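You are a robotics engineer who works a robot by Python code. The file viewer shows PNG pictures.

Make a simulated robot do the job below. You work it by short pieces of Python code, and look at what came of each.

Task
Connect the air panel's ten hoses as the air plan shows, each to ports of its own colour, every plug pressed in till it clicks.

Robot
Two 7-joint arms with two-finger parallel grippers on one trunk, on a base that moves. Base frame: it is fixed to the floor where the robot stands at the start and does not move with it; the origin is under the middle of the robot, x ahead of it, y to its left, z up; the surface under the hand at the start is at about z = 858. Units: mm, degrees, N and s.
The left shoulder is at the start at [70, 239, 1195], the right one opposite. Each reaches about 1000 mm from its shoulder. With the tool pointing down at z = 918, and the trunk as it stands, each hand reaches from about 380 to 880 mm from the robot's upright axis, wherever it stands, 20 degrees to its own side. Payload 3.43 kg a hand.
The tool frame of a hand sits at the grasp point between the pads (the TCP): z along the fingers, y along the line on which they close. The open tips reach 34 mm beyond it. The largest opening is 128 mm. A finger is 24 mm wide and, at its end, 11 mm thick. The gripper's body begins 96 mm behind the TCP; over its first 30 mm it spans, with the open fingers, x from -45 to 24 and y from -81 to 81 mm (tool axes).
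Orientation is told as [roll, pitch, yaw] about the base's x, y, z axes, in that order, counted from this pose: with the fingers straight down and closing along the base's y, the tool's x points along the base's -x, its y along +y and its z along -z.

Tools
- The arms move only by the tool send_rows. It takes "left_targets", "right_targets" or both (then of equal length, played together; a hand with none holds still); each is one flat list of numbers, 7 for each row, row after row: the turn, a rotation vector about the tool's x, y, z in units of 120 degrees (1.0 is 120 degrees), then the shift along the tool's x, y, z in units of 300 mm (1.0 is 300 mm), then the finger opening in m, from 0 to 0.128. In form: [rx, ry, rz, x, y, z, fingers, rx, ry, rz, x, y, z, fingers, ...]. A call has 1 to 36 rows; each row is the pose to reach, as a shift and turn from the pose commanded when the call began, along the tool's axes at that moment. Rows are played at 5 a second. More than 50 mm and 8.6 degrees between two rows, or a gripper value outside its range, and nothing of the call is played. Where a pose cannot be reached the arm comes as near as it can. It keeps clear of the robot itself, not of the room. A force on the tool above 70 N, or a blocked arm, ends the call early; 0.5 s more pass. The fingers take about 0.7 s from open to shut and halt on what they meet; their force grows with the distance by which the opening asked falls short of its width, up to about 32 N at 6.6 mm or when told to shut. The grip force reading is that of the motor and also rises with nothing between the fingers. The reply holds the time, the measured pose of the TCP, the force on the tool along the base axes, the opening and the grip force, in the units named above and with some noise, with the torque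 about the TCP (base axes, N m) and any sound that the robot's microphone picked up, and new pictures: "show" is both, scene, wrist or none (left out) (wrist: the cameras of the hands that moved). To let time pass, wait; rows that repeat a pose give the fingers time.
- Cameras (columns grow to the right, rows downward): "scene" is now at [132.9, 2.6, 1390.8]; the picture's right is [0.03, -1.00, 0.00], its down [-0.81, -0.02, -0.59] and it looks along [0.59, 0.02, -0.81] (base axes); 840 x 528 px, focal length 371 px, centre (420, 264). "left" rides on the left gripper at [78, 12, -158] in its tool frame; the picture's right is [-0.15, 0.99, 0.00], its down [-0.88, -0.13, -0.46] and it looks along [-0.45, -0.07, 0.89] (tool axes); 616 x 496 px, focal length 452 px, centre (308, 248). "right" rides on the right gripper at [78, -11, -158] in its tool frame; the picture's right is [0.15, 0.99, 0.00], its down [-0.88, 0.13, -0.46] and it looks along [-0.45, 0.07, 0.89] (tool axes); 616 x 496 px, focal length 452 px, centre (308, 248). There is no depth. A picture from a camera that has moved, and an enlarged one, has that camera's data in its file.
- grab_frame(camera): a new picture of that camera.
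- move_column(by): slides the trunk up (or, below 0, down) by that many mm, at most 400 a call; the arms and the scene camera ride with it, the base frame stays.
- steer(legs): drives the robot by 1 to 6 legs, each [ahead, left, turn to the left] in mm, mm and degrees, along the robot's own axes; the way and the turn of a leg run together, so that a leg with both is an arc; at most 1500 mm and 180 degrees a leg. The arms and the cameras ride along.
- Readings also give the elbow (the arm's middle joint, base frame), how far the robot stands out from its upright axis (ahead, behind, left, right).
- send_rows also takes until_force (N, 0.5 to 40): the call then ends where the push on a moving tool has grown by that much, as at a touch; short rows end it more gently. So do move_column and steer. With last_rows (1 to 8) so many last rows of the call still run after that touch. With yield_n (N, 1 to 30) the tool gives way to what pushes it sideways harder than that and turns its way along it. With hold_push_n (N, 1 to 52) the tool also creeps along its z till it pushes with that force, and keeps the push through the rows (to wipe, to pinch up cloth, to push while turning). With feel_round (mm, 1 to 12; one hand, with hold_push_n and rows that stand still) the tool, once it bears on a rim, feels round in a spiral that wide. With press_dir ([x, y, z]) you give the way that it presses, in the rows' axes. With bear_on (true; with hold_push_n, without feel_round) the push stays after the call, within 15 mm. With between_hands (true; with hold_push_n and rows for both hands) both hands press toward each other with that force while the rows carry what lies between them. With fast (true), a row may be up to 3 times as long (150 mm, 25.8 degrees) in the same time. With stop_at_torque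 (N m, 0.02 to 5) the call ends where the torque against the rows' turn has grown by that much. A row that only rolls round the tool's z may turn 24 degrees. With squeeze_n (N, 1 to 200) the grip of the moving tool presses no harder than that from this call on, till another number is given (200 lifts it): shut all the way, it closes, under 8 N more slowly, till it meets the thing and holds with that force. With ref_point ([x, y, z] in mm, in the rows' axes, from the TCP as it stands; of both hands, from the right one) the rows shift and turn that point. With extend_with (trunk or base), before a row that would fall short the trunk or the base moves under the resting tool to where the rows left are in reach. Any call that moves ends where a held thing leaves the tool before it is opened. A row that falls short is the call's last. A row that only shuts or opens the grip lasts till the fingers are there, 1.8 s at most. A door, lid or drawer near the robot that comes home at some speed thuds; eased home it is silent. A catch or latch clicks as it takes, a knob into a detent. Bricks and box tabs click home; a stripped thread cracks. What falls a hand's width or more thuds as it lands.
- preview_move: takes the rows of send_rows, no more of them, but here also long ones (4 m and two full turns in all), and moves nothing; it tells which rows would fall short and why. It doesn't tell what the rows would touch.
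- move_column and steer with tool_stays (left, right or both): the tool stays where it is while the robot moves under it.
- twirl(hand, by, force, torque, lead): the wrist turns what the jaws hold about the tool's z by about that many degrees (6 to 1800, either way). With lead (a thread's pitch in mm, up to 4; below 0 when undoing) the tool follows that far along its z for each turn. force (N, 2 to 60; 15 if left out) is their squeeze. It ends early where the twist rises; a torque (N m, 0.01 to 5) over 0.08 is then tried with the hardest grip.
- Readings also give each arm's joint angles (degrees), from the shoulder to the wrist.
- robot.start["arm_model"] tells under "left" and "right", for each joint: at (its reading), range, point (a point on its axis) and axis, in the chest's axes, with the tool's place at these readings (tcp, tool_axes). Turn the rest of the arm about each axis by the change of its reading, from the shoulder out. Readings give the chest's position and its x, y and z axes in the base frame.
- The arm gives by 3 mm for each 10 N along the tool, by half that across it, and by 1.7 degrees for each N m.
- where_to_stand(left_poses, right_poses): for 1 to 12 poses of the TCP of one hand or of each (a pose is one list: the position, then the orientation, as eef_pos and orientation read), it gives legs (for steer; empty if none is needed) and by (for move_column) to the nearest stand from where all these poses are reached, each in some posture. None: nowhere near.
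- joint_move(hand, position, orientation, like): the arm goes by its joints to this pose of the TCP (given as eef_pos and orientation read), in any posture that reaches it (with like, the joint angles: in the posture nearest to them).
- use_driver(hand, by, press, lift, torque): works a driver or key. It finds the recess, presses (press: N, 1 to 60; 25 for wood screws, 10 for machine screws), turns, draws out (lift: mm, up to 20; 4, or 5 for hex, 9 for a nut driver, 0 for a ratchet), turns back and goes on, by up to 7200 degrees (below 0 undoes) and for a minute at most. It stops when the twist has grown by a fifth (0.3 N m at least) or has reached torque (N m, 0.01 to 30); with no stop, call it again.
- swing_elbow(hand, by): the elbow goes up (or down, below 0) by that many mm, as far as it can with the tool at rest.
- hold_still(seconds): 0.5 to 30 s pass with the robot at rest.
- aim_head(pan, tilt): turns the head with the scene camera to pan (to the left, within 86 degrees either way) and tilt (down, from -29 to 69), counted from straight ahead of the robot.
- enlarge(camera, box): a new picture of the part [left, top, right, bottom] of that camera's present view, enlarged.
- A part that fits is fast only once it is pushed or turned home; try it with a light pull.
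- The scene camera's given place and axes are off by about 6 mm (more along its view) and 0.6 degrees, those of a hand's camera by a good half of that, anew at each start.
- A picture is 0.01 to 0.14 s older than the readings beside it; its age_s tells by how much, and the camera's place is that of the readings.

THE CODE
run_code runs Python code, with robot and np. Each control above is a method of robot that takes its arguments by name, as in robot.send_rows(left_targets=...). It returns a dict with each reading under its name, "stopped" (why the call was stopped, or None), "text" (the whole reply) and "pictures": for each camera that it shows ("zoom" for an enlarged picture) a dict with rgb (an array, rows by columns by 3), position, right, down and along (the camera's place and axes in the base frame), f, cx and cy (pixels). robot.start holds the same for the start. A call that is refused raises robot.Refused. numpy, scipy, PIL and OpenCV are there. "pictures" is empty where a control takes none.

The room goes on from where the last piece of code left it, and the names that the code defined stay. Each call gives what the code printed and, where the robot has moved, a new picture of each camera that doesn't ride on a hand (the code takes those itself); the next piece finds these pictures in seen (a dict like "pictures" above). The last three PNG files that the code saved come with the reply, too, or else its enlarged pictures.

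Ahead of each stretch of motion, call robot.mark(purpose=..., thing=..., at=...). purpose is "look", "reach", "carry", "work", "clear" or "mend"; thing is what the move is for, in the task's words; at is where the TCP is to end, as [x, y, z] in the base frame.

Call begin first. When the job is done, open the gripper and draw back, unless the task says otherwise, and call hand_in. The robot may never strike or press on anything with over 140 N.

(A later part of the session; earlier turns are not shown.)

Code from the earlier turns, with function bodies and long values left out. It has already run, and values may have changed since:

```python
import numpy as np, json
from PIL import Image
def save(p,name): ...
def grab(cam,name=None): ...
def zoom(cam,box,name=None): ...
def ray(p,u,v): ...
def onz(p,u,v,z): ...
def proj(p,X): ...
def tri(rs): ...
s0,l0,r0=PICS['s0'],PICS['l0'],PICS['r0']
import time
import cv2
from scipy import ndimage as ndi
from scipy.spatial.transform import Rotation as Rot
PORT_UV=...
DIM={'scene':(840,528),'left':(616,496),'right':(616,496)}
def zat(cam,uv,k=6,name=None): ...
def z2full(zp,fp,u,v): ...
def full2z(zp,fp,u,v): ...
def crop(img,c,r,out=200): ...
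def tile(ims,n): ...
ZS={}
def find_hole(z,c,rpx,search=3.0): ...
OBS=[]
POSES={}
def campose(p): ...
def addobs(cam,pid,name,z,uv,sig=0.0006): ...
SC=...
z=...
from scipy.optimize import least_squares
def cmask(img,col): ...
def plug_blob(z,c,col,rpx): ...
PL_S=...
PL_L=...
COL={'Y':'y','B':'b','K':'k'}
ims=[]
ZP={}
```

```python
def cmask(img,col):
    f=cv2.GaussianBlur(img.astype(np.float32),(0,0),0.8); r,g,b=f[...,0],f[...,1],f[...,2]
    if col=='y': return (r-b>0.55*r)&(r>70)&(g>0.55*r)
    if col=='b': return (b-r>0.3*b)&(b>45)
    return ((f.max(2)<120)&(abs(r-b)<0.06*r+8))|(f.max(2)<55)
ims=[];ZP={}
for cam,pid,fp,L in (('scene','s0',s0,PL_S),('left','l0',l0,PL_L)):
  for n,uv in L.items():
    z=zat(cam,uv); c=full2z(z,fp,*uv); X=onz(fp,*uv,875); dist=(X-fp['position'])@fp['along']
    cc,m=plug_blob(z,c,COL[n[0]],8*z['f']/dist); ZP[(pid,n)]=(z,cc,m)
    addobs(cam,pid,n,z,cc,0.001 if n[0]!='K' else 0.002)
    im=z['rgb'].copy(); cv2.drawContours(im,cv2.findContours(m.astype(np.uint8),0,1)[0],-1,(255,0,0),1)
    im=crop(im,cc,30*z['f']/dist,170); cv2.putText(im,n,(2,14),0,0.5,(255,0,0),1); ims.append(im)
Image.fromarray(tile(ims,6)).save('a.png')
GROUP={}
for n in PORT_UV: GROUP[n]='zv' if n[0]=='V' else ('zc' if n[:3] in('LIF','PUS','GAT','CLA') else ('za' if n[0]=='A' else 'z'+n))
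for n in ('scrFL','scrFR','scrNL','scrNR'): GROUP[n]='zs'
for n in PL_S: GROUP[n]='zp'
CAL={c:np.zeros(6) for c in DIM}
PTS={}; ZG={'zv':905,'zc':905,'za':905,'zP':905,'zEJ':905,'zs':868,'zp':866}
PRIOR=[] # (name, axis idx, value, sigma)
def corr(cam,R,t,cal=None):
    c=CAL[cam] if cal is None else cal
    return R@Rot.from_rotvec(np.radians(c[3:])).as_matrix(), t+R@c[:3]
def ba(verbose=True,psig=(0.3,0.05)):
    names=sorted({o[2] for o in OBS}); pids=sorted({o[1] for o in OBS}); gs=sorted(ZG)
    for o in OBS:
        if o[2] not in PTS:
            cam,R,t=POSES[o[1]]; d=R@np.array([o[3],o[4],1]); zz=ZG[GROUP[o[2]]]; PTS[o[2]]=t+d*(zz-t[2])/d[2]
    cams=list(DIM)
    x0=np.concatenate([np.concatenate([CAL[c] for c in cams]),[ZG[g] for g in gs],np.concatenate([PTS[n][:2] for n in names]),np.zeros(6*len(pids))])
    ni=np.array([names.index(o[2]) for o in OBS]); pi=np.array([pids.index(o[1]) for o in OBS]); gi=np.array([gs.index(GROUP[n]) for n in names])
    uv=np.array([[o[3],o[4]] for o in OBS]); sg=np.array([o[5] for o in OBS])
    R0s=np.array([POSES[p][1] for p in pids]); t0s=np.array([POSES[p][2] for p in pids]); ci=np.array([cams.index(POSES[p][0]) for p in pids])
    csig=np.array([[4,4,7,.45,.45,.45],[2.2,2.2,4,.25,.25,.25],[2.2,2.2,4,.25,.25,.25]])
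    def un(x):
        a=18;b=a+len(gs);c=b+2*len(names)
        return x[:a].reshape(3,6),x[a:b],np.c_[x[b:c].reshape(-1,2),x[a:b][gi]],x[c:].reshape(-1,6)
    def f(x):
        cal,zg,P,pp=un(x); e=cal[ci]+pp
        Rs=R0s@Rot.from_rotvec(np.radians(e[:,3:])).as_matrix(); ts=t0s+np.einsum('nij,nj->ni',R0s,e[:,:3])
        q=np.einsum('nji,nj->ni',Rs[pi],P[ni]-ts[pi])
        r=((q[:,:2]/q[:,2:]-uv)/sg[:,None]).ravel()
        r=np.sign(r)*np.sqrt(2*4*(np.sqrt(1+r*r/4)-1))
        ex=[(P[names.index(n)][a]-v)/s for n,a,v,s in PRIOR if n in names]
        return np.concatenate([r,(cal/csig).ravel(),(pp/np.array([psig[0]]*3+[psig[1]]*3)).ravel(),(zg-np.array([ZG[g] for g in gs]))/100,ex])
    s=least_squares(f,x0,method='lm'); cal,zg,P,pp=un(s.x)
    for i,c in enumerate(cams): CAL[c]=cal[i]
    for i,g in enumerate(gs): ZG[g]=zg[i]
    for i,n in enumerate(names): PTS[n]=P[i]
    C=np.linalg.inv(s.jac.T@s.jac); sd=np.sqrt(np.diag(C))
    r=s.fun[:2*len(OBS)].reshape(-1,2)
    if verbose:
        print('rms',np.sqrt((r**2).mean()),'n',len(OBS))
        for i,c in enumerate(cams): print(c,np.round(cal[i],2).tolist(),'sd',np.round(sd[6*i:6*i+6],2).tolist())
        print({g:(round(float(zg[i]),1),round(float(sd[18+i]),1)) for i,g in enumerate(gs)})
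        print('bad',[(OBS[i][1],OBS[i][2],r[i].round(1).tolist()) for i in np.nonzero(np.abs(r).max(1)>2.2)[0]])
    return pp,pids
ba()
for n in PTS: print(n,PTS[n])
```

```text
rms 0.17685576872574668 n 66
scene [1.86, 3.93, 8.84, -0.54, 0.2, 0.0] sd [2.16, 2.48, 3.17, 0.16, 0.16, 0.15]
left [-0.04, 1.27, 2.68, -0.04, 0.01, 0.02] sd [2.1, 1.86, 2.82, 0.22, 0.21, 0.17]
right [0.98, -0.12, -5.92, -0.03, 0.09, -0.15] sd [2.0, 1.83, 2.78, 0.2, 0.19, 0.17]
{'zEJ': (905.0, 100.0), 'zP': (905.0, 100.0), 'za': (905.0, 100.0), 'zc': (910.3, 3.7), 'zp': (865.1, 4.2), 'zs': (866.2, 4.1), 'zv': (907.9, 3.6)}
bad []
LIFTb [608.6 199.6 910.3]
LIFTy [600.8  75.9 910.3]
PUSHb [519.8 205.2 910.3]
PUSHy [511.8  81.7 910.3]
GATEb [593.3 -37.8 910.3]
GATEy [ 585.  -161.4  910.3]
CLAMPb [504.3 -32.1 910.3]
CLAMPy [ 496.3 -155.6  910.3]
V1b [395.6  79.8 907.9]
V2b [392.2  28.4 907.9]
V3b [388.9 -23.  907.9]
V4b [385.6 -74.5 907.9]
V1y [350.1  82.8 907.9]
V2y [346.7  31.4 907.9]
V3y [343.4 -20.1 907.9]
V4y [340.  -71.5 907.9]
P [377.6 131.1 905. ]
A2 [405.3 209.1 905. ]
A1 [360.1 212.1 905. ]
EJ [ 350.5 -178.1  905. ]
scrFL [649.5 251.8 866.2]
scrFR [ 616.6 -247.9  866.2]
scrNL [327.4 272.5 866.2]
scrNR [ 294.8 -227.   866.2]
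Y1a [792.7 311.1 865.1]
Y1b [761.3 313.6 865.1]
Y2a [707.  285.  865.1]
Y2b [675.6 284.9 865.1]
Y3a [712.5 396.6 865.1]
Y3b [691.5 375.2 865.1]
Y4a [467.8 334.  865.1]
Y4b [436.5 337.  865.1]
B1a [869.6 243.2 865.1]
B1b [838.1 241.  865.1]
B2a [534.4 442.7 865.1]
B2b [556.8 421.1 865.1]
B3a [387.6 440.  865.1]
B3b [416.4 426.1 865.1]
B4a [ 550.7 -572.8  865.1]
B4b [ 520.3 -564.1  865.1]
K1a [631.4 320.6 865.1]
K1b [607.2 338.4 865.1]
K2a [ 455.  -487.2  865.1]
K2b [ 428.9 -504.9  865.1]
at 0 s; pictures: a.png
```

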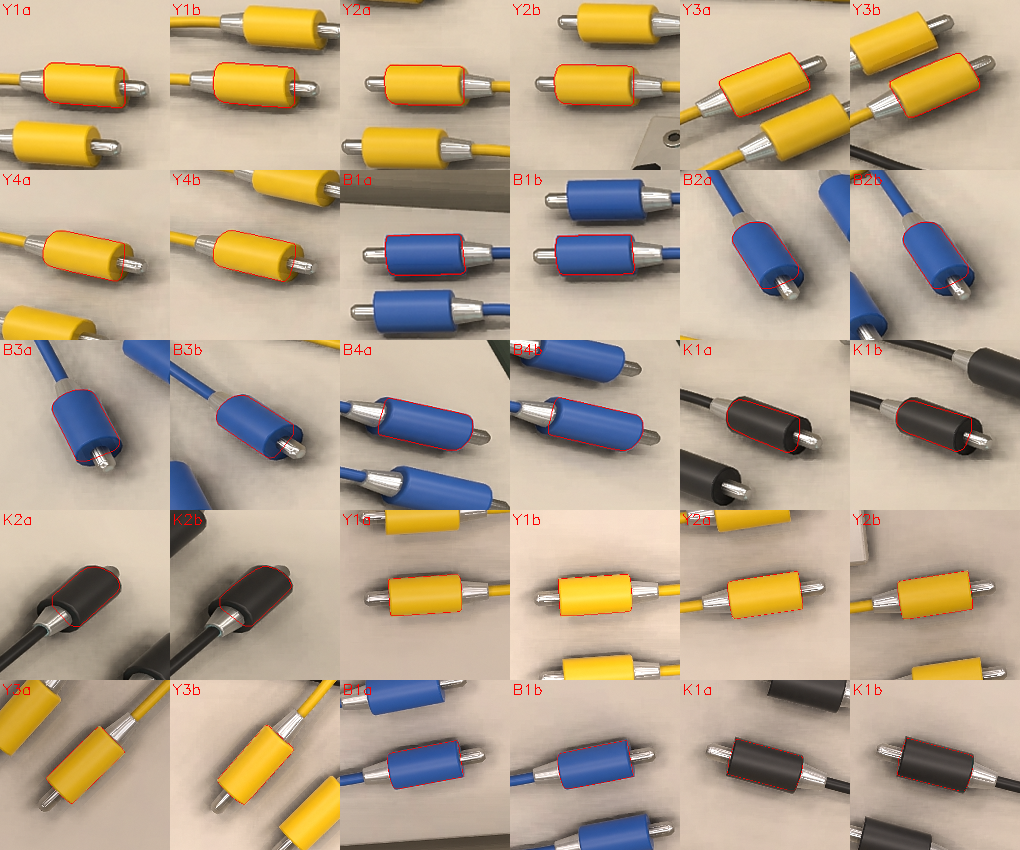

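```python
def cp(p,cam):
    R,t=corr(cam,*campose(p)); q=dict(p); q.update(position=t,right=R[:,0],down=R[:,1],along=R[:,2],cam=cam); return q
def projN(p,X):
    d=np.asarray(X,float)-p['position']; w=d@p['along']
    return np.stack([p['cx']+p['f']*(d@p['right'])/w,p['cy']+p['f']*(d@p['down'])/w],-1)
TH=np.linspace(0,2*np.pi,48,endpoint=False); DIRS=np.c_[np.cos(TH),np.sin(TH)]
def ring(c,a,r):
    u=np.cross(a,[0.13,0.21,1.0] if abs(a[2])<.9 else [1,0,0]);u/=np.linalg.norm(u);v=np.cross(a,u)
    return c+r*(np.outer(np.cos(TH),u)+np.outer(np.sin(TH),v))
def cyl(c,a,r,L): return np.vstack([ring(c-a*L/2,a,r),ring(c+a*L/2,a,r)])
def azv(az,el=0): 
    az=np.radians(az);el=np.radians(el); return np.array([np.cos(az)*np.cos(el),np.sin(az)*np.cos(el),np.sin(el)])
def body_support(z,c,col,rpx):
    r=plug_blob(z,c,col,rpx)
    if r is None: return None
    cc,h=r; m=cmask(z['rgb'],col); k=int(rpx*0.8)|1
    m=m&(cv2.dilate(h.astype(np.uint8),cv2.getStructuringElement(cv2.MORPH_ELLIPSE,(k,k)))>0)
    m=cv2.morphologyEx(m.astype(np.uint8),cv2.MORPH_OPEN,np.ones((3,3),np.uint8))
    lab,n=ndi.label(m); cnt=np.bincount(lab[h].ravel()); cnt[0]=0
    pts=np.argwhere(lab==cnt.argmax())[:,::-1]+0.5
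    return (pts@DIRS.T).max(0)+0.5,cc
def fit_plug(z,sup,c0,az0,r=None,L=None,zc=None):
    def un(x): return np.array([x[0],x[1],zc]),azv(x[2]),(x[3] if r is None else r),(x[4] if L is None else L)
    def f(x):
        c,a,rr,LL=un(x); return np.r_[(projN(z,cyl(c,a,rr,LL))@DIRS.T).max(0)-sup,1e-3*(x[3]-8),1e-3*(x[4]-26)]
    s=least_squares(f,[c0[0],c0[1],az0,8,26],loss='soft_l1',f_scale=1.0)
    return s.x,np.sqrt((s.fun**2).mean())
AZ0=dict(Y1=-90,Y2=90,Y3=-45,Y4=-100,B1=90,B2=-140,B3=-145,B4=-105,K1=-120,K2=-45)
PLUG={}
for (pid,n),(z,cc,m) in ZP.items():
    cam=POSES[pid][0]; q=cp(z,cam); dist=(PTS[n]-q['position'])@q['along']
    sup,_=body_support(z,cc,COL[n[0]],8*z['f']/dist)
    x,e=fit_plug(q,sup,PTS[n],AZ0[n[:2]],zc=ZG['zp'])
    print(pid,n,np.round(x,1),round(e,2))
    if pid=='s0': PLUG[n]=x
z,cc,m=ZP[('l0','Y2a')]; save(z,'a.png'); q=cp(z,'left'); print(q['f'],(PTS['Y2a']-q['position'])@q['along'],cc)
```

```text
s0 Y1a [792.7 310.4 -94.6   6.7  25.1] 0.34
s0 Y1b [761.2 312.8 -94.6   6.7  25.2] 0.39
s0 Y2a [706.8 284.5  89.6   6.7  25.3] 0.48
s0 Y2b [675.2 284.5  89.2   6.7  25.1] 0.47
s0 Y3a [712.8 396.6 -52.7   6.5  25.6] 0.69
s0 Y3b [692.  375.3 -51.    6.6  25.7] 0.65
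s0 Y4a [ 467.7  332.9 -101.8    6.7   25.1] 0.49
s0 Y4b [ 436.4  335.8 -101.8    6.8   24.9] 0.53
s0 B1a [869.5 242.8  93.1   6.5  24.9] 0.41
s0 B1b [838.  240.8  93.5   6.5  24.8] 0.38
s0 B2a [ 533.1  441.4 -136.3    6.6   25.6] 0.62
s0 B2b [ 555.5  419.6 -136.8    6.7   25.5] 0.7
s0 B3a [ 386.8  439.2 -136.4    6.6   25. ] 0.58
s0 B3b [ 415.8  424.4 -118.     6.6   25. ] 0.78
s0 B4a [ 551.  -571.3 -105.8    6.7   24.3] 0.99
s0 B4b [ 520.6 -562.5 -105.9    6.8   24.2] 1.02
s0 K1a [ 630.6  319.5 -113.2    6.1   25.6] 1.29
s0 K1b [ 606.1  337.5 -111.8    6.2   25.2] 1.2
s0 K2a [ 453.8 -485.3  -53.2    6.2   23.4] 1.86
s0 K2b [ 427.7 -502.9  -54.7    6.4   23.8] 1.77
l0 Y1a [792.6 311.  -94.3   6.5  25.3] 0.52
l0 Y1b [761.3 313.4 -94.4   6.6  25.3] 0.55
l0 Y2a [707.1 284.9  90.3   6.5  25.3] 0.61
l0 Y2b [675.7 284.8  90.1   6.6  25.2] 0.6
l0 Y3a [712.4 396.6 -50.8   6.5  25.3] 0.77
l0 Y3b [691.4 375.2 -47.8   6.5  25.4] 0.78
l0 B1a [869.6 243.5  94.2   6.5  25. ] 0.54
l0 B1b [838.1 241.3  93.9   6.5  24.9] 0.5
l0 K1a [ 631.5  320.3 -111.5    5.9   24.9] 0.72
l0 K1b [ 607.3  338.  -111.2    6.1   24.6] 1.01
2698.8 472.3809913156431 [312.5 250.1]
at 0 s; pictures: a.png
```

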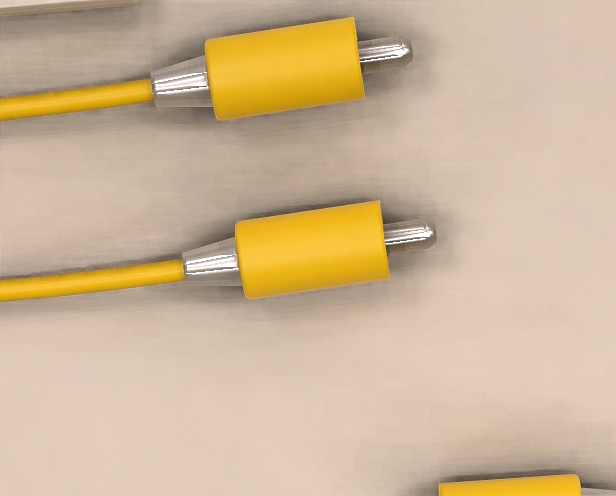

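```python
AM=robot.start['arm_model']
R0=np.diag([-1.,1,-1])
def ori2R(o): return Rot.from_euler('xyz',o,degrees=True).as_matrix()@R0
def R2ori(R): return Rot.from_matrix(R@R0).as_euler('xyz',degrees=True)
def rodr(a,t):
    K=np.array([[0,-a[2],a[1]],[a[2],0,-a[0]],[-a[1],a[0],0]]); return np.eye(3)+np.sin(t)*K+(1-np.cos(t))*K@K
ARM={}
for h in ('left','right'):
    m=AM[h]; ax=np.array(m['axis']); ax/=np.linalg.norm(ax,axis=1)[:,None]
    T=np.array(m['tool_axes']).T; u,_,vt=np.linalg.svd(T)
    ARM[h]=dict(at=np.array(m['at']),rng=np.array(m['range']),pt=np.array(m['point']),ax=ax,tcp=np.array(m['tcp']),R=u@vt)
STATE=dict(robot.start)
def chest(st=None):
    st=st or STATE; return np.array(st['chest axes']).T,np.array(st['chest position'])
def fk(h,q,ch=None,full=False):
    A=ARM[h]; R=np.eye(3); t=np.zeros(3); P=[];X=[]
    for i in range(7):
        P.append(R@A['pt'][i]+t); X.append(R@A['ax'][i])
        Ri=rodr(A['ax'][i],np.radians(q[i]-A['at'][i])); t=t+R@(A['pt'][i]-Ri@A['pt'][i]); R=R@Ri
    Rc,tc=ch or chest()
    p=Rc@(R@A['tcp']+t)+tc; Rt=Rc@R@A['R']
    if full: return p,Rt,np.array(P)@Rc.T+tc,np.array(X)@Rc.T
    return p,Rt
def ik(h,p,R,q0,ch=None,it=60,center=0.0):
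    A=ARM[h]; q=np.array(q0,float); lo,hi=A['rng'].T; mid=(lo+hi)/2; half=(hi-lo)/2
    for k in range(it):
        pp,Rr,P,X=fk(h,q,ch,True)
        e=np.r_[(p-pp)/200,Rot.from_matrix(R@Rr.T).as_rotvec()]
        J=np.vstack([np.cross(X,pp-P).T/200,X.T])
        s=(q-mid)/half
        w=1/(1+30*np.maximum(0,np.abs(s)-0.8)**1*5)
        Jw=J*w; Ji=w[:,None]*(Jw.T@np.linalg.inv(Jw@Jw.T+1e-3*np.eye(6)))
        dq=Ji@e
        if center:
            N=np.eye(7)-np.linalg.pinv(J)@J; dq=dq+N@(-center*s**5/np.radians(half))
        n=np.abs(dq).max()
        if n>0.35: dq*=0.35/n
        q=np.clip(q+np.degrees(dq),lo+1,hi-1)
        if np.linalg.norm(e)<2e-3 and (not center or n<4e-3): break
    pp,Rr=fk(h,q,ch); return q,np.linalg.norm(p-pp),np.degrees(Rot.from_matrix(R@Rr.T).magnitude())
def margin(h,q):
    lo,hi=ARM[h]['rng'].T; return np.minimum(q-lo,hi-q).min()
for h in ARM:
    p,R=fk(h,STATE[h+'_joint angles']); print(p,R2ori(R),STATE[h+'_eef_pos'])
DOWN=np.array([0,0,-1.])
def Rtilt(az,tilt,camup):
    """tool z leans from straight down towards azimuth az by tilt; camup: tool +x (camera) on the upper side"""
    d=azv(az); t=np.radians(tilt); z=DOWN*np.cos(t)+d*np.sin(t); x=(d*np.cos(t)-DOWN*np.sin(t))*(1 if camup else -1)
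    return np.c_[x,np.cross(z,x),z]
rng=np.random.default_rng(0)
def best_ik(h,p,R,ch=None,n=5):
    out=[]
    for k in range(n):
        q0=ARM[h]['at'].copy()
        if k==1: q0=np.array([60,40,-50,80,-60,60,0.])
        if k==2: q0=np.array([60,40,-50,80,-60,60,130.])
        if k==3: q0=np.array([50,20,-20,80,0,60,0.])
        if k>3: q0=np.array([60,50,-60,80,60,-60,0.])
        q,e,a=ik(h,p,R,q0,ch,it=50,center=0.3)
        if e<3 and a<1.5: out.append((margin(h,q),q))
    out.sort(key=lambda t:-t[0]); return out
t0=time.time()
for n in ['Y1b','Y2b','Y3a','Y4a','B1b','B2a','B3a','K1a','B4a','K2a']:
    x=PLUG[n]; h='left' if x[1]>0 else 'right'
    for al in (45,58):
      for up in (True,False):
        o=best_ik(h,np.array([x[0],x[1],890]),Rtilt(x[2],al,up))
        print(n,al,up,[(round(m),np.round(q).astype(int).tolist()) for m,q in o[:2]])
print(time.time()-t0)
```

```text
[ 654.1  292.3 1178.1] [ 0.1 -0.2  0. ] [658.6, 292.6, 1174.6]
[ 482.1 -192.  1134.7] [ 0.  -0.3 -0. ] [486.3, -191.3, 1130.8]
Y1b 45 True [(24, [74, 31, -68, 30, -64, 91, -99]), (19, [70, 29, -50, 30, 101, -96, 82])]
Y1b 45 False [(28, [79, 32, -90, 30, -45, 87, 77]), (26, [76, 31, -77, 30, -57, 89, 80])]
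Y1b 58 True []
Y1b 58 False []
Y2b 45 True [(15, [95, 19, -122, 80, 77, -100, -29]), (14, [94, 19, -120, 80, -104, 101, 150])]
Y2b 45 False [(16, [95, 19, -123, 80, 78, -99, 151]), (16, [95, 19, -123, 80, -102, 99, -29])]
Y2b 58 True [(11, [95, 11, -131, 76, 78, -104, -27]), (10, [94, 12, -130, 76, -103, 105, 152])]
Y2b 58 False [(11, [95, 11, -131, 76, -102, 104, -27]), (10, [94, 12, -129, 76, -103, 105, -28])]
Y3a 45 True [(57, [51, 58, -50, 80, -79, 58, -46]), (53, [47, 55, -41, 80, -84, 62, -45])]
Y3a 45 False [(59, [53, 58, -53, 80, 102, -56, -46]), (45, [83, 62, -102, 80, -51, 39, 122])]
Y3a 58 True [(63, [41, 57, -41, 79, -68, 52, -59]), (58, [37, 54, -31, 79, -74, 57, -57])]
Y3a 58 False [(61, [60, 63, -73, 79, -47, 40, 111]), (54, [40, 56, -37, 79, 110, -53, -58])]
Y4a 45 True [(38, [37, 70, -45, 105, -63, 77, -78]), (35, [78, 74, -97, 105, 129, -63, 92])]
Y4a 45 False [(39, [59, 74, -73, 105, -56, 69, 96]), (39, [52, 73, -65, 105, -58, 71, 98])]
Y4a 58 True [(36, [31, 67, -41, 98, -52, 79, -88]), (33, [26, 65, -32, 98, -55, 82, -86])]
Y4a 58 False [(44, [52, 73, -70, 98, -43, 71, 84]), (42, [46, 72, -62, 98, -45, 73, 86])]
B1b 45 True []
B1b 45 False []
B1b 58 True []
B1b 58 False []
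B2a 45 True [(13, [82, 57, -99, 66, 128, -102, 52]), (13, [80, 57, -97, 66, -53, 102, -128])]
B2a 45 False [(16, [86, 56, -108, 66, -48, 99, 49]), (14, [82, 57, -101, 66, -52, 101, 51])]
B2a 58 True [(4, [81, 50, -108, 51, -40, 111, -137]), (4, [81, 50, -107, 51, -40, 111, -137])]
B2a 58 False [(5, [83, 49, -113, 51, -37, 110, 41]), (5, [83, 49, -113, 51, -37, 110, 41])]
B3a 45 True [(18, [62, 76, -77, 98, -58, 97, -117]), (18, [60, 76, -74, 98, 121, -97, 64])]
B3a 45 False [(19, [65, 76, -81, 98, -58, 96, 63]), (19, [64, 76, -80, 98, -58, 96, 63])]
B3a 58 True [(14, [73, 72, -96, 88, 134, -101, 55]), (13, [68, 72, -90, 88, -47, 102, -124])]
B3a 58 False [(15, [74, 72, -97, 88, -46, 100, 55]), (14, [71, 72, -94, 88, -46, 101, 56])]
K1a 45 True [(26, [73, 48, -80, 65, -54, 89, -100]), (24, [70, 48, -74, 65, -58, 91, -99])]
K1a 45 False [(27, [74, 48, -84, 65, -52, 88, 79]), (27, [74, 48, -84, 65, -53, 88, 79])]
K1a 58 True [(19, [71, 45, -81, 53, -43, 96, -108]), (18, [68, 45, -76, 53, -46, 97, -107])]
K1a 58 False [(20, [72, 45, -85, 53, -40, 95, 70]), (20, [72, 45, -85, 53, -40, 95, 70])]
B4a 45 True [(15, [43, -8, 39, 95, 107, 93, 46]), (13, [96, 55, -121, 95, 66, -102, -32])]
B4a 45 False [(14, [96, 55, -122, 95, -113, 101, -32]), (13, [45, -10, 43, 95, 104, 89, -135])]
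B4a 58 True [(18, [36, -5, 29, 92, 102, 92, 54]), (9, [96, 48, -129, 92, 65, -106, -27])]
B4a 58 False [(15, [38, -8, 34, 92, 99, 88, -126]), (9, [96, 47, -130, 92, -114, 106, -27])]
K2a 45 True [(4, [-58, 129, 12, 140, 33, -82, -25]), (4, [65, 75, -91, 140, 27, -103, -60])]
K2a 45 False [(4, [55, 74, -80, 140, 27, -104, 117]), (4, [73, 74, -101, 140, 28, -102, 123])]
K2a 58 True [(3, [2, 0, 19, 141, 151, 89, 20]), (2, [66, 70, -103, 141, 12, -113, -54])]
K2a 58 False [(3, [1, 1, 18, 141, -29, -90, 21]), (2, [63, 70, -99, 141, 11, -113, 125])]
8.789560079574585
at 0 s; pictures: none, as the robot has not moved
```

```python
def ch_at(dx=0,dy=0,dz=0): return np.eye(3),np.array([6+dx,dy,1195.6+dz])
t0=time.time()
AZS=[-180,-150,-120,-90,-60,-30,0,30,60,90,120,150]
def quick(h,p,R,ch):
    best=None
    for q0 in ([60,50,-60,90,-60,70,-60.],[60,50,-60,90,-60,70,90.]):
        q,e,a=ik(h,p,R,q0,ch,it=30,center=0.3)
        if e<3 and a<1.5 and (best is None or margin(h,q)>best[0]): best=(margin(h,q),q)
    return best
for dz in (0,150):
  print('dz',dz,AZS)
  for n in ['V4y','V1y','V1b','A1','EJ','PUSHb','CLAMPy','LIFTb','GATEy']:
    for h in ('left','right'):
        row=[]
        for az in AZS:
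            R=Rtilt(az,35,False); b=quick(h,PTS[n]+[0,0,15]-28*R[:,2],R,ch_at(0,0,dz))
            row.append('    -    ' if b is None else '%3d(%4d)'%(b[0],b[1][6]))
        print('%7s %5s'%(n,h),' '.join(row))
print(time.time()-t0)
zoom('left',[90,180,214,280],'a'); zoom('left',[420,140,544,240],'b'); zoom('scene',[620,100,740,176],'c');
```

```text
dz 0 [-180, -150, -120, -90, -60, -30, 0, 30, 60, 90, 120, 150]
    V4y  left  30(  92)  28( 123)  11( 160)     -         -         -       3( -19)   1(  -3)   1(  11)   3(  25)  10(  44)  19(  66)
    V4y right  25(  87)  26(  64)  24(  45)  19(  30)   8(  19)     -         -         -         -         -       6( 143)  18( 113)
    V1y  left  26(  85)  19( 110)   8( 140)     -         -         -         -         -       7(  17)  19(  28)  23(  43)  25(  62)
    V1y right  29(  91)  18(  64)   8(  42)   2(  23)     -       1(  -5)   4( -22)     -         -         -      12( 159)  30( 122)
    V1b  left  27(  78)  27( 104)  16( 134)   1( 171)     -         -         -         -      13(   8)  22(  20)  21(  35)  23(  54)
    V1b right  29(  83)  18(  57)   9(  34)   4(  16)   2(   1)   4( -12)   9( -30)   1( -63)   1(-113)     -      20( 151)  38( 114)
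     A1  left  23(  72)  20(  93)  12( 116)   1( 148)     -         -         -         -         -       5(  25)  15(  37)  22(  52)
     A1 right  11(  88)     -         -         -         -         -         -       5( -62)  13(-101)     -      10( 161)  22( 121)
     EJ  left  16(  90)  26( 123)   9( 162)     -       7( -99)   7( -58)     -         -         -         -         -       5(  62)
     EJ right  22(  76)  22(  57)  17(  40)   7(  28)     -         -         -         -         -         -       9( 123)  18(  99)
  PUSHb  left  18(  50)  24(  76)  36( 104)  28( 136)   1(-171)   2(-129)     -       5( -39)  17( -16)  19(  -2)  18(  10)  16(  28)
  PUSHb right   1(  57)     -         -         -         -         -       8( -59)  20( -88)  29(-127)   1( 170)  28( 133)  17(  95)
 CLAMPy  left  13(  66)  26(  99)  34( 137)   1( 171)  23(-125)  22( -83)  12( -52)   3( -33)     -         -         -       1(  35)
 CLAMPy right  20(  57)  18(  34)  18(  17)  20(   2)  18( -10)   4( 151)     -         -       7(-161)  21( 147)  35( 112)  28(  84)
  LIFTb  left  11(  36)  19(  64)  31(  95)  44( 127)   1( 171)  17(-136)  14( -93)  20( -55)  22( 149)  18( -16)  14(  -3)  10(  13)
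  LIFTb right     -         -         -         -         -       1( -55)  12( -73)  23(-102)  29(-142)  10( 161)  23( 116)   4(  72)
  GATEy  left     -      17(  83)  30( 121)   9( 162)  32(-139)  28( -99)  16( -67)   6( -48)     -         -         -         -    
  GATEy right  14(  43)  13(  19)  16(   1)  18( -11)  21( -25)  18( 136)  11( 107)  13(-128)   1(-171)  36( 135)  35( 101)  22(  71)
dz 150 [-180, -150, -120, -90, -60, -30, 0, 30, 60, 90, 120, 150]
    V4y  left  30(  87)  36( 115)  22( 147)  11( 159)   4(-126)   5( -60)   5( -24)   1(  -4)   1(  11)   3(  26)   9(  43)  19(  63)
    V4y right  31(  81)  26(  62)  23(  45)  19(  32)  14(  20)   6(   7)     -         -         -       4( 152)  16( 133)  26( 105)
    V1y  left  31(  79)  27( 102)  17( 130)   6( 151)     -         -         -       5(   6)  16(  19)  20(  30)  23(  43)  26(  60)
    V1y right  28(  85)  17(  61)   8(  41)   3(  23)   1(   8)   1(  -6)   6( -27)   6( -67)   5(-124)  11( 160)  25( 146)  38( 114)
    V1b  left  30(  73)  35(  97)  25( 125)  12( 152)   2(-146)     -       1( -35)   9(  -3)  17(  10)  20(  23)  22(  36)  24(  52)
    V1b right  27(  78)  17(  54)   9(  33)   4(  16)   3(   1)   4( -12)  12( -36)   8( -69)  11(-130)  13( 158)  30( 141)  38( 107)
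     A1  left  28(  67)  29(  85)  21( 107)  11( 141)   1(-157)     -         -         -       4(  17)  15(  27)  22(  38)  24(  50)
     A1 right  10(  81)     -         -         -         -         -         -       8( -69)  11(-110)   7( 164)  24( 147)  21( 113)
     EJ  left  15(  84)  26( 115)  24( 147)   9( 162)   9(-106)  10( -65)   1( -39)     -         -         -         -       4(  57)
     EJ right  29(  71)  25(  55)  23(  41)  17(  30)   6(  20)     -         -         -         -       8( 147)  18( 115)  26(  91)
  PUSHb  left  22(  46)  29(  69)  45(  94)  35( 127)  15( 156)  12(-138)   5( -81)  14( -40)  19( -14)  20(   0)  19(  12)  19(  27)
  PUSHb right     -         -         -         -         -         -       8( -62)  18( -86)  25(-130)  15( 156)  26( 124)  14(  85)
 CLAMPy  left  10(  59)  24(  91)  34( 128)  16( 155)  22(-130)  16( -81)  13( -56)   3( -35)     -         -         -         -    
 CLAMPy right  24(  53)  20(  33)  20(  18)  20(   5)  19(  -7)  14( -30)   5( -69)   8(-131)  14( 157)  29( 139)  43( 103)  31(  77)
  LIFTb  left  16(  31)  23(  57)  39(  85)  52( 118)  15( 156)  24(-136)  12( -86)  23( -54)  22( -29)  20( -14)  17(  -2)  14(  11)
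  LIFTb right     -         -         -         -         -       1( -58)  11( -74)  22(-100)  28(-141)  21( 150)  20( 106)     -    
  GATEy  left     -      12(  71)  28( 112)  21( 150)  33(-138)  21( -94)  16( -69)   5( -49)     -         -         -         -    
  GATEy right  18(  38)  17(  17)  17(   2)  19(  -9)  21( -23)  23( -47)  12( -78)  20(-132)  15( 156)  44( 127)  43(  92)  26(  64)
20.161856651306152
at 0 s; pictures: a.png, b.png, c.png
```

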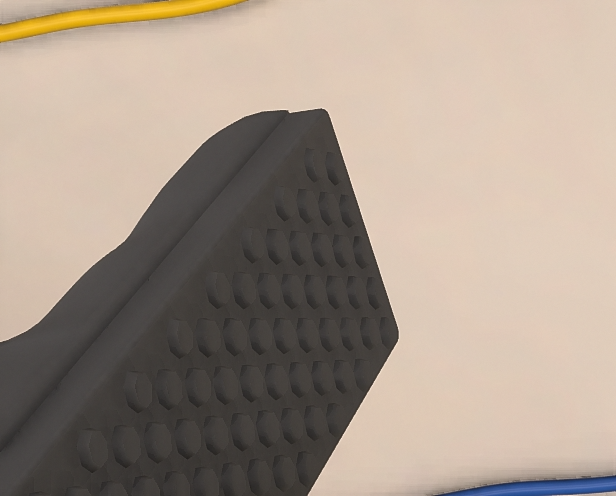

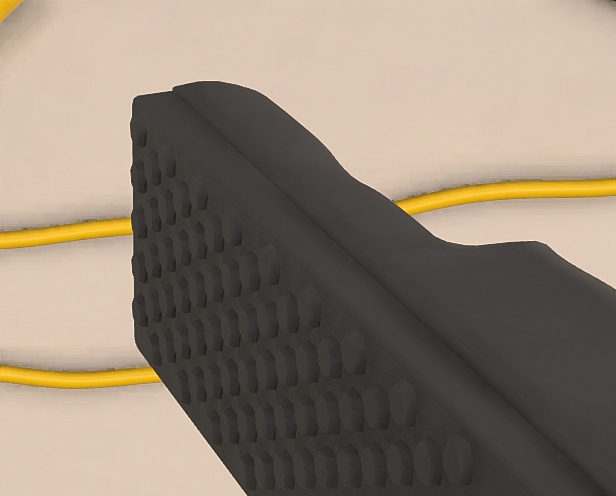

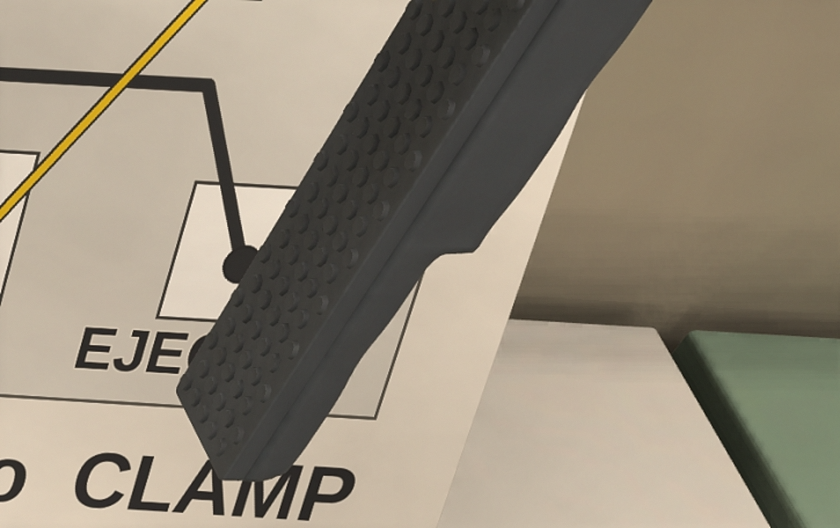

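```python
from scipy.spatial.transform import Slerp
lq=cp(l0,'left')
print('Y2 apex',onz(lq,58,168,860), 'keys',list(robot.grab_frame(camera='left').keys()))
TABLE=858.3; PR=6.65; PL=25.0; TIP=9.0
def upd(r):
    for k,v in r.items():
        if k not in('pictures','text','stopped'): STATE[k]=v
    return r
def pose(h): return np.array(STATE[h+'_eef_pos'],float),ori2R(STATE[h+'_orientation'])
def row(p0,Rb,p,R,g):
    return list(Rot.from_matrix(Rb.T@R).as_rotvec(degrees=True)/120)+list(Rb.T@(p-p0)/300)+[float(np.clip(g/1000,0,0.128))]
def rang(A,B): return np.degrees(Rot.from_matrix(A.T@B).magnitude())
def traj(W,vmax=42,wmax=7.8,blend=0.9,ease=2.0,nmin=2):
    """W: list of (p,R,g) from the start pose; returns smooth rows as (p,R,g)"""
    P=np.array([w[0] for w in W],float); Rs=[w[1] for w in W]; G=np.array([w[2] for w in W],float)
    c=[max(np.linalg.norm(P[i+1]-P[i])/vmax,rang(Rs[i],Rs[i+1])/wmax,0.05) for i in range(len(W)-1)]
    S=np.r_[0,np.cumsum(c)]; ds=0.02; s=np.linspace(0,S[-1],max(8,int(S[-1]/ds))); ds=s[1]-s[0]
    Pd=np.c_[[np.interp(s,S,P[:,k]) for k in range(3)]].T; Q=Slerp(S,Rot.from_matrix(Rs))(np.clip(s,0,S[-1])).as_quat()
    for i in range(1,len(Q)):
        if Q[i]@Q[i-1]<0: Q[i]*=-1
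    Gd=np.interp(s,S,G)
    if len(W)>2 and blend>0:
        k=max(1,int(blend/ds)); k=min(k,len(s)-2); ker=np.hanning(2*k+3)[1:-1]; ker/=ker.sum()
        def sm(A):
            E=np.vstack([2*A[0]-A[k:0:-1],A,2*A[-1]-A[-2:-k-2:-1]])
            return np.c_[[np.convolve(E[:,j],ker,'valid') for j in range(A.shape[1])]].T
        Pd=sm(Pd); Q=sm(Q)
    n=max(nmin,int(np.ceil(S[-1]+ease)))
    t=np.linspace(0,n,400); e=min(ease,n/2); v=np.minimum(1,np.minimum(t,n-t)/e) if e>0 else np.ones_like(t)
    u=np.r_[0,np.cumsum((v[1:]+v[:-1])/2)]; u=u/u[-1]*S[-1]; su=np.interp(np.arange(1,n+1),t,u)
    out=[]
    for x in su:
        q=np.array([np.interp(x,s,Q[:,j]) for j in range(4)])
        out.append((np.array([np.interp(x,s,Pd[:,j]) for j in range(3)]),Rot.from_quat(q).as_matrix(),np.interp(x,s,Gd)))
    return out
GRIP={'left':128.,'right':128.}
def flat(h,T):
    p0,Rb=pose(h); return [float(x) for p,R,g in T for x in row(p0,Rb,p,R,g)]
def plan(h,W,**k):
    p,R=pose(h); return traj([(p,R,GRIP[h])]+list(W),**k)
def simik(h,T,q=None,ch=None,pr=True):
    q=np.array(STATE[h+'_joint angles'] if q is None else q,float); worst=(99,None); err=0
    for p,R,g in T:
        q,e,a=ik(h,p,R,q,ch,it=8,center=0.15); err=max(err,e,a*3)
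        if margin(h,q)<worst[0]: worst=(margin(h,q),q.copy())
    if pr: print('n',len(T),'err %.1f'%err,'worst',round(worst[0]),worst[1].round().astype(int).tolist(),'end',q.round().astype(int).tolist())
    return q,err,worst[0]
def preview(h,T):
    r=robot.preview_move(**{h+'_targets':flat(h,T)}); return r['text']
def grasp_pose(c,az,al,camup=True,clr=0.8,front=3.5):
    R=Rtilt(az,al,camup); d=azv(az); hh=PR-clr
    C1=np.array([c[0],c[1],TABLE+clr])+d*(front-hh/np.tan(np.radians(al)))
    p=C1-R@np.array([-12 if camup else 12,0,34])
    cen=np.array([c[0],c[1],TABLE+PR])
    return p,R,R.T@(cen-p),R.T@d      # tcp, R, plug centre and axis in tool frame
def ins_R(az,al,camup=True): return Rtilt(az,90-al,not camup)
UP=np.array([0,0,1.])
for h in ('left','right'):
  for al in (50,56):
    x=PLUG['Y2b']; p,R,ct,at=grasp_pose(x,x[2],al)
    T=plan(h,[(p+40*UP,R,21),(p,R,21)]); print(h,al,p,ct,at.round(2)*1); q,_,_=simik(h,T)
    print(preview(h,[(p+40*UP,R,21),(p,R,21)]))
    for az in (-90,-130,-180):
        Ri=ins_R(az,al); pi=PTS['PUSHy']+UP*(PL/2)-Ri@ct
        W=[(p,R,0),(p+70*UP,R,0),(pi+60*UP,Ri,0),(pi,Ri,0)]
        simik(h,traj(W),q); print('   ',az,preview(h,[(p+40*UP,R,21)]+W))
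```

```text
Y2 apex [687.1  17.9 860. ] keys ['stopped', 'text', 'taken', 'pictures']
left 50 [674.9 264.7 890.1] [-6.6  0.  31.3] [0.6 0.  0.8]
n 16 err 80.6 worst 1 [107, 28, -107, 78, -82, 108, -171] end [106, 6, -146, 91, -94, 83, -171]
left hand would fall short: row 1, 2 (row 1: joint 6, 7 at its end (1 is at the shoulder); short by 137.0 mm and 57.0 degrees; another posture of the arm reaches the last pose; with extend_with the robot looks for a place from which the rows are in reach)
n 17 err 84.2 worst 1 [107, 6, -146, 92, -94, 83, -171] end [121, 36, -146, 127, -111, 4, -168]
    -90 left hand would fall short: row 1, 2, 3, 4, 5 (row 1: joint 6, 7 at its end (1 is at the shoulder); short by 137.0 mm and 57.0 degrees; another posture of the arm reaches the last pose; with extend_with the robot looks for a place from which the rows are in reach)
n 18 err 201.5 worst 1 [107, 6, -146, 92, -94, 83, -171] end [120, 19, -146, 99, -163, -51, -133]
    -130 left hand would fall short: row 1, 2, 3, 4, 5 (row 1: joint 6, 7 at its end (1 is at the shoulder); short by 137.0 mm and 57.0 degrees; another posture of the arm reaches the last pose; with extend_with the robot looks for a place from which the rows are in reach)
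n 21 err 317.8 worst 1 [107, 6, -146, 92, -94, 83, -171] end [117, 0, -146, 78, -163, -83, -160]
    -180 left hand would fall short: row 1, 2, 3, 4 (row 1: joint 6, 7 at its end (1 is at the shoulder); short by 137.0 mm and 57.0 degrees; another posture of the arm reaches the last pose; with extend_with the robot looks for a place from which the rows are in reach)
left 56 [674.8 262.6 888.1] [-6.9 -0.  31.1] [0.6 0.  0.8]
n 17 err 80.4 worst 1 [109, 26, -111, 76, -79, 107, -171] end [104, 4, -146, 89, -95, 88, -171]
left hand would fall short: row 1, 2 (row 1: joint 6, 7 at its end (1 is at the shoulder); short by 138.0 mm and 58.0 degrees; another posture of the arm reaches the last pose; with extend_with the robot looks for a place from which the rows are in reach)
n 17 err 83.5 worst 1 [105, 4, -146, 89, -94, 88, -171] end [123, 32, -146, 128, -103, 10, -171]
    -90 left hand would fall short: row 1, 2, 3, 4, 5 (row 1: joint 6, 7 at its end (1 is at the shoulder); short by 138.0 mm and 58.0 degrees; another posture of the arm reaches the last pose; with extend_with the robot looks for a place from which the rows are in reach)
n 18 err 185.6 worst 1 [105, 4, -146, 89, -94, 88, -171] end [124, 17, -146, 103, -163, -46, -132]
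    -130 left hand would fall short: row 1, 2, 3, 4, 5 (row 1: joint 6, 7 at its end (1 is at the shoulder); short by 138.0 mm and 58.0 degrees; another posture of the arm reaches the last pose; with extend_with the robot looks for a place from which the rows are in reach)
n 21 err 307.0 worst 1 [105, 4, -146, 89, -94, 88, -171] end [123, -1, -146, 86, -163, -73, -162]
    -180 left hand would fall short: row 1, 2, 3, 4 (row 1: joint 6, 7 at its end (1 is at the shoulder); short by 138.0 mm and 58.0 degrees; another posture of the arm reaches the last pose; with extend_with the robot looks for a place from which the rows are in reach)
right 50 [674.9 264.7 890.1] [-6.6  0.  31.3] [0.6 0.  0.8]
n 16 err 0.0 worst 7 [97, 40, -70, 118, -73, 108, -97] end [71, -2, -81, 59, -80, 47, -42]
every row is in reach
n 17 err 0.3 worst 1 [105, -22, -116, 70, -69, 107, -6] end [99, -22, -115, 69, -74, 107, -5]
    -90 every row is in reach
n 18 err 0.1 worst 2 [101, -21, -120, 51, -50, 111, 14] end [95, -20, -116, 50, -57, 111, 16]
    -130 right hand would fall short: row 4, 5 (row 4: the arm would meet the other arm; short by 100.0 mm and 49.0 degrees; the last pose is in reach with the trunk moved by 50.0 mm; with extend_with the robot looks for a place from which the rows are in reach)
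n 21 err 0.0 worst 18 [97, -3, -111, 60, -38, 97, 57] end [92, -3, -108, 59, -44, 97, 58]
    -180 every row is in reach
right 56 [674.8 262.6 888.1] [-6.9 -0.  31.1] [0.6 0.  0.8]
n 17 err 0.0 worst 7 [97, 40, -70, 118, -73, 108, -97] end [68, -1, -78, 60, -77, 44, -48]
every row is in reach
n 17 err 0.0 worst 5 [102, -18, -113, 75, -72, 102, -3] end [101, -18, -113, 74, -73, 102, -3]
    -90 every row is in reach
n 18 err 0.0 worst 7 [103, -16, -116, 60, -52, 104, 18] end [97, -16, -114, 59, -58, 104, 20]
    -130 right hand would fall short: row 4, 5 (row 4: the arm would meet the other arm; short by 42.0 mm and 20.0 degrees; the last pose is in reach with the trunk moved by 50.0 mm; with extend_with the robot looks for a place from which the rows are in reach)
n 21 err 0.0 worst 20 [96, 0, -104, 67, -48, 95, 64] end [92, 0, -103, 66, -53, 94, 63]
    -180 every row is in reach
at 0 s; pictures: scene
```

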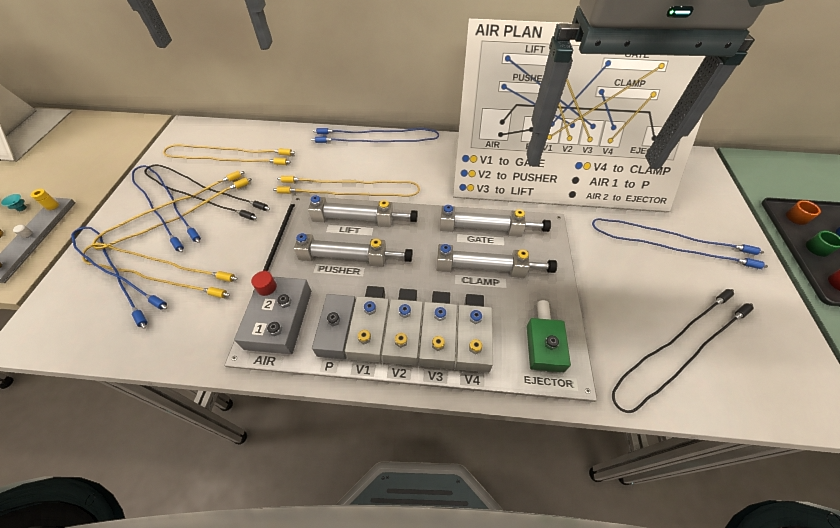

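```python
sq=cp(s0,'scene'); rq=cp(r0,'right')
bl=onz(sq,456.5,200.5,862); br=onz(sq,670,210.5,862); print(bl,br,np.linalg.norm(bl-br))
e=(br-bl)/np.linalg.norm(br-bl)
o,d=ray(sq,469,18.5); t=((bl-o)@e)/(d@e); print('tl by perpendicular',o+t*d)
o,d=ray(sq,703,26); t=((br-o)@e)/(d@e); print('tr',o+t*d)
print('dot V1 blue',tri([ray(sq,466.3,158.5),ray(rq,388,358)]),'dot V3',tri([ray(sq,464,187.5),ray(rq,390,310)]),'dot V4',tri([ray(sq,579,165.5),ray(rq,187,322)]))
for q in ([71,-2,-81,59,-80,47,-42],[92,0,-103,66,-53,94,63]):
    p,R,P,X=fk('right',q,None,True); print(p,'elbow',P[3],'wrist',P[5])
# arm circle for the pick
x=PLUG['Y2b']; p,R,ct,at=grasp_pose(x,x[2],52)
for q0 in ([40,0,-30,60,-100,50,-40],[71,-2,-81,59,-80,47,-42],[90,20,-110,60,-60,47,-42]):
    q,e_,a=ik('right',p,R,q0); pp,RR,P,X=fk('right',q,None,True); print(q.round(),'elbow',P[3],'wrist',P[5])
zoom('scene',[440,0,740,190],'a');
```

```text
[659.6 -57.7 862. ] [ 645.3 -467.   862. ] 409.5131294679705
tl by perpendicular [ 849.8  -64.4 1107.4]
tr [ 863.3 -474.7 1096.1]
dot V1 blue (array([707.5, -72.4, 925.5]), [np.float64(0.08593836697649314), np.float64(0.08593836697662847)]) dot V3 (array([676. , -70.7, 882. ]), [np.float64(0.7236748242889903), np.float64(0.7236748242887536)]) dot V4 (array([ 690.7, -280.3,  927.8]), [np.float64(0.3096444858577106), np.float64(0.3096444858575987)])
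[672.9 262.7 886.9] elbow [ 476.3 -192.5 1061.8] wrist [ 671.5   82.8 1039.5]
[538.9  78.  945.9] elbow [ 499.3 -207.9 1203.6] wrist [ 668.1   78.9 1143.2]
[  56.   -8.  -48.   59. -109.   65.  -46.] elbow [ 431.2 -152.5  978.7] wrist [ 672.1   78.2 1034.8]
[ 70.  -2. -80.  59. -79.  46. -44.] elbow [ 474.4 -195.5 1055.2] wrist [ 672.1   78.2 1034.8]
[ 79.  -1. -98.  59. -58.  36. -50.] elbow [ 489.2 -196.7 1107.9] wrist [ 672.1   78.2 1034.8]
at 0 s; pictures: a.png
```

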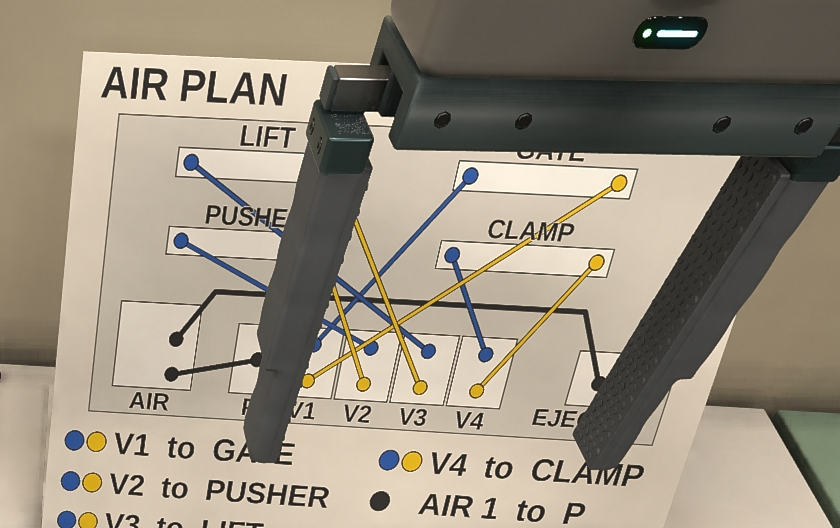

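```python
LOG=[]
def brief(r,hs=('left','right')):
    print('t',r.get('time'),'stopped:',r['stopped'])
    for h in hs:
        print(' ',h,r[h+'_eef_pos'],r[h+'_orientation'],'F',r[h+'_force'],'T',r[h+'_wrist_torque'],'open',r[h+'_opening'],'grip',r[h+'_grip_force'],'q',np.round(r[h+'_joint angles']).astype(int).tolist(),'elb',r[h+'_elbow'])
    known=('left_','right_','time','trunk travel','robot x','stands out','chest','head pan')
    ex=[l for l in r['text'].split('\n') if l.strip() and not l.startswith(known)]
    if ex: print('  >>',' | '.join(ex))
def send(TT,show='none',quiet=False,**k):
    """TT: dict hand->rows"""
    n=max(len(T) for T in TT.values()); assert n<=36,n
    a={}
    for h,T in TT.items():
        T=list(T)+[T[-1]]*(n-len(T)); a[h+'_targets']=flat(h,T); GRIP[h]=T[-1][2]
    if show!='none': a['show']=show
    r=upd(robot.send_rows(**a,**k)); LOG.append({kk:v for kk,v in r.items() if kk!='pictures'})
    if not quiet: brief(r,list(TT))
    return r
def preview2(TT):
    n=max(len(T) for T in TT.values())
    return robot.preview_move(**{h+'_targets':flat(h,list(T)+[T[-1]]*(n-len(T))) for h,T in TT.items()})['text']
def mark(purpose,thing,at): robot.mark(purpose=purpose,thing=thing,at=[float(round(v,1)) for v in at])
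x=PLUG['Y2b']; AL=54
p,R,ct,at=grasp_pose(x,x[2],AL)
TR=plan('right',[(p+110*UP+np.array([-15,-50,0]),R,21),(p+45*UP,R,21)],vmax=38,wmax=6.5)
xl=PLUG['Y1b']; pl,Rl,_,_=grasp_pose(xl,xl[2],45)
TL=plan('left',[(np.array([715,470,1040.]),Rl,21)],vmax=38,wmax=7.5)
simik('right',TR); simik('left',TL)
print(preview2({'left':TL,'right':TR}))
for i in range(0,len(TR),2): print(TR[i][0],TL[min(i,len(TL)-1)][0])
```

```text
n 20 err 0.0 worst 7 [97, 41, -70, 118, -72, 108, -97] end [75, 0, -83, 63, -74, 43, -42]
n 15 err 0.6 worst 6 [106, 40, -84, 80, -79, 109, -136] end [95, 37, -118, 16, -24, 107, -112]
every row is in reach
[ 489.  -184.9 1128.7] [ 659.7  296.  1172. ]
[ 508.3 -140.1 1114.1] [ 667.3  319.9 1153.9]
[ 530.2  -88.9 1097.4] [ 676.   347.2 1133.2]
[ 552.2  -37.7 1080.7] [ 684.6  374.5 1112.5]
[ 574.2   13.5 1064. ] [ 693.3  401.8 1091.8]
[ 596.1   64.7 1047.3] [ 702.   429.1 1071.1]
[ 618.1  115.9 1030.6] [ 710.7  456.4 1050.4]
[ 640.   167.1 1013.9] [ 715.  470. 1040.]
[660.9 217.6 991.8] [ 715.  470. 1040.]
[673.1 257.6 941.2] [ 715.  470. 1040.]
at 0 s; pictures: scene
```

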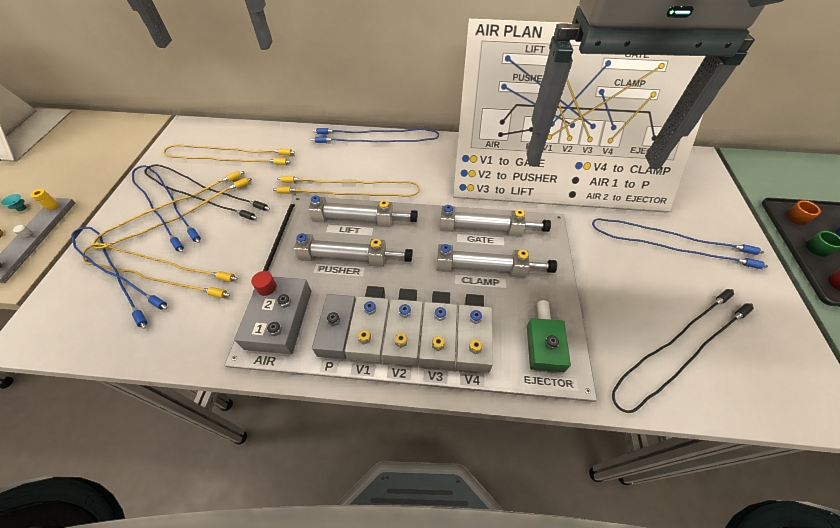

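```python
TL=plan('left',[(np.array([650,480,1040.]),Rl,21)],vmax=38,wmax=6.5)
print(preview2({'left':TL,'right':TR}))
mark('reach','yellow hose for V2 to PUSHER, first plug',p)
r=send({'left':TL,'right':TR})
print(r['text'])
print('target',TR[-1][0],R2ori(TR[-1][1]),TL[-1][0],R2ori(TL[-1][1]))
grab('right','r1'); grab('left','l1'); grab('scene','s1');
```

```text
every row is in reach
t 5.5 stopped: None
  left [650.3, 479.9, 1041.5] [-0.1, 45.3, 85.3] F [-0.5, 0.3, 0.7] T [0.0, 0.01, 0.01] open 21.5 grip 0.1 q [92, 58, -90, 53, -45, 98, -96] elb [327.3, 586.6, 1201.5]
  right [673.5, 264.0, 933.9] [-0.3, 53.9, -91.2] F [0.7, -0.8, -0.1] T [0.03, 0.01, -0.02] open 21.3 grip 0.1 q [71, 1, -76, 66, -82, 48, -38] elb [478.3, -212.4, 1063.3]
  >> left joints allow a turn about the tool's z of: [80.0, -280.0] | right joints allow a turn about the tool's z of: [280.0, -130.0]
time: 5.5
left_eef_pos: [650.3, 479.9, 1041.5]
left_orientation: [-0.1, 45.3, 85.3]
left_force: [-0.5, 0.3, 0.7]
left_wrist_torque: [0.0, 0.01, 0.01]
left_opening: 21.5
left_grip_force: 0.1
left_joint angles: [91.8, 57.9, -89.9, 53.2, -45.3, 97.6, -95.5]
left_elbow: [327.3, 586.6, 1201.5]
right_eef_pos: [673.5, 264.0, 933.9]
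right_orientation: [-0.3, 53.9, -91.2]
right_force: [0.7, -0.8, -0.1]
right_wrist_torque: [0.03, 0.01, -0.02]
right_opening: 21.3
right_grip_force: 0.1
right_joint angles: [71.4, 0.6, -75.9, 65.5, -82.4, 47.5, -38.4]
right_elbow: [478.3, -212.4, 1063.3]
left joints allow a turn about the tool's z of: [80.0, -280.0]
right joints allow a turn about the tool's z of: [280.0, -130.0]
trunk travel left (down, up): [-675.0, 265.0]
robot x, y, heading: [-0.3, 1.3, -0.2]
stands out: [737.0, 299.0, 705.0, 302.0]
chest position: [5.9, 2.3, 1194.3]
chest axes: [[1.0, 0.0, -0.0045], [0.0, 1.0, -0.0023], [0.0045, 0.0023, 1.0]]
head pan, tilt: [1.7, 53.7]
target [674.8 263.3 933.8] [  0.   54.  -90.8] [ 650.  480. 1040.] [ 0.  45.  85.4]
at 6 s; pictures: scene, r1.png, l1.png, s1.png
```

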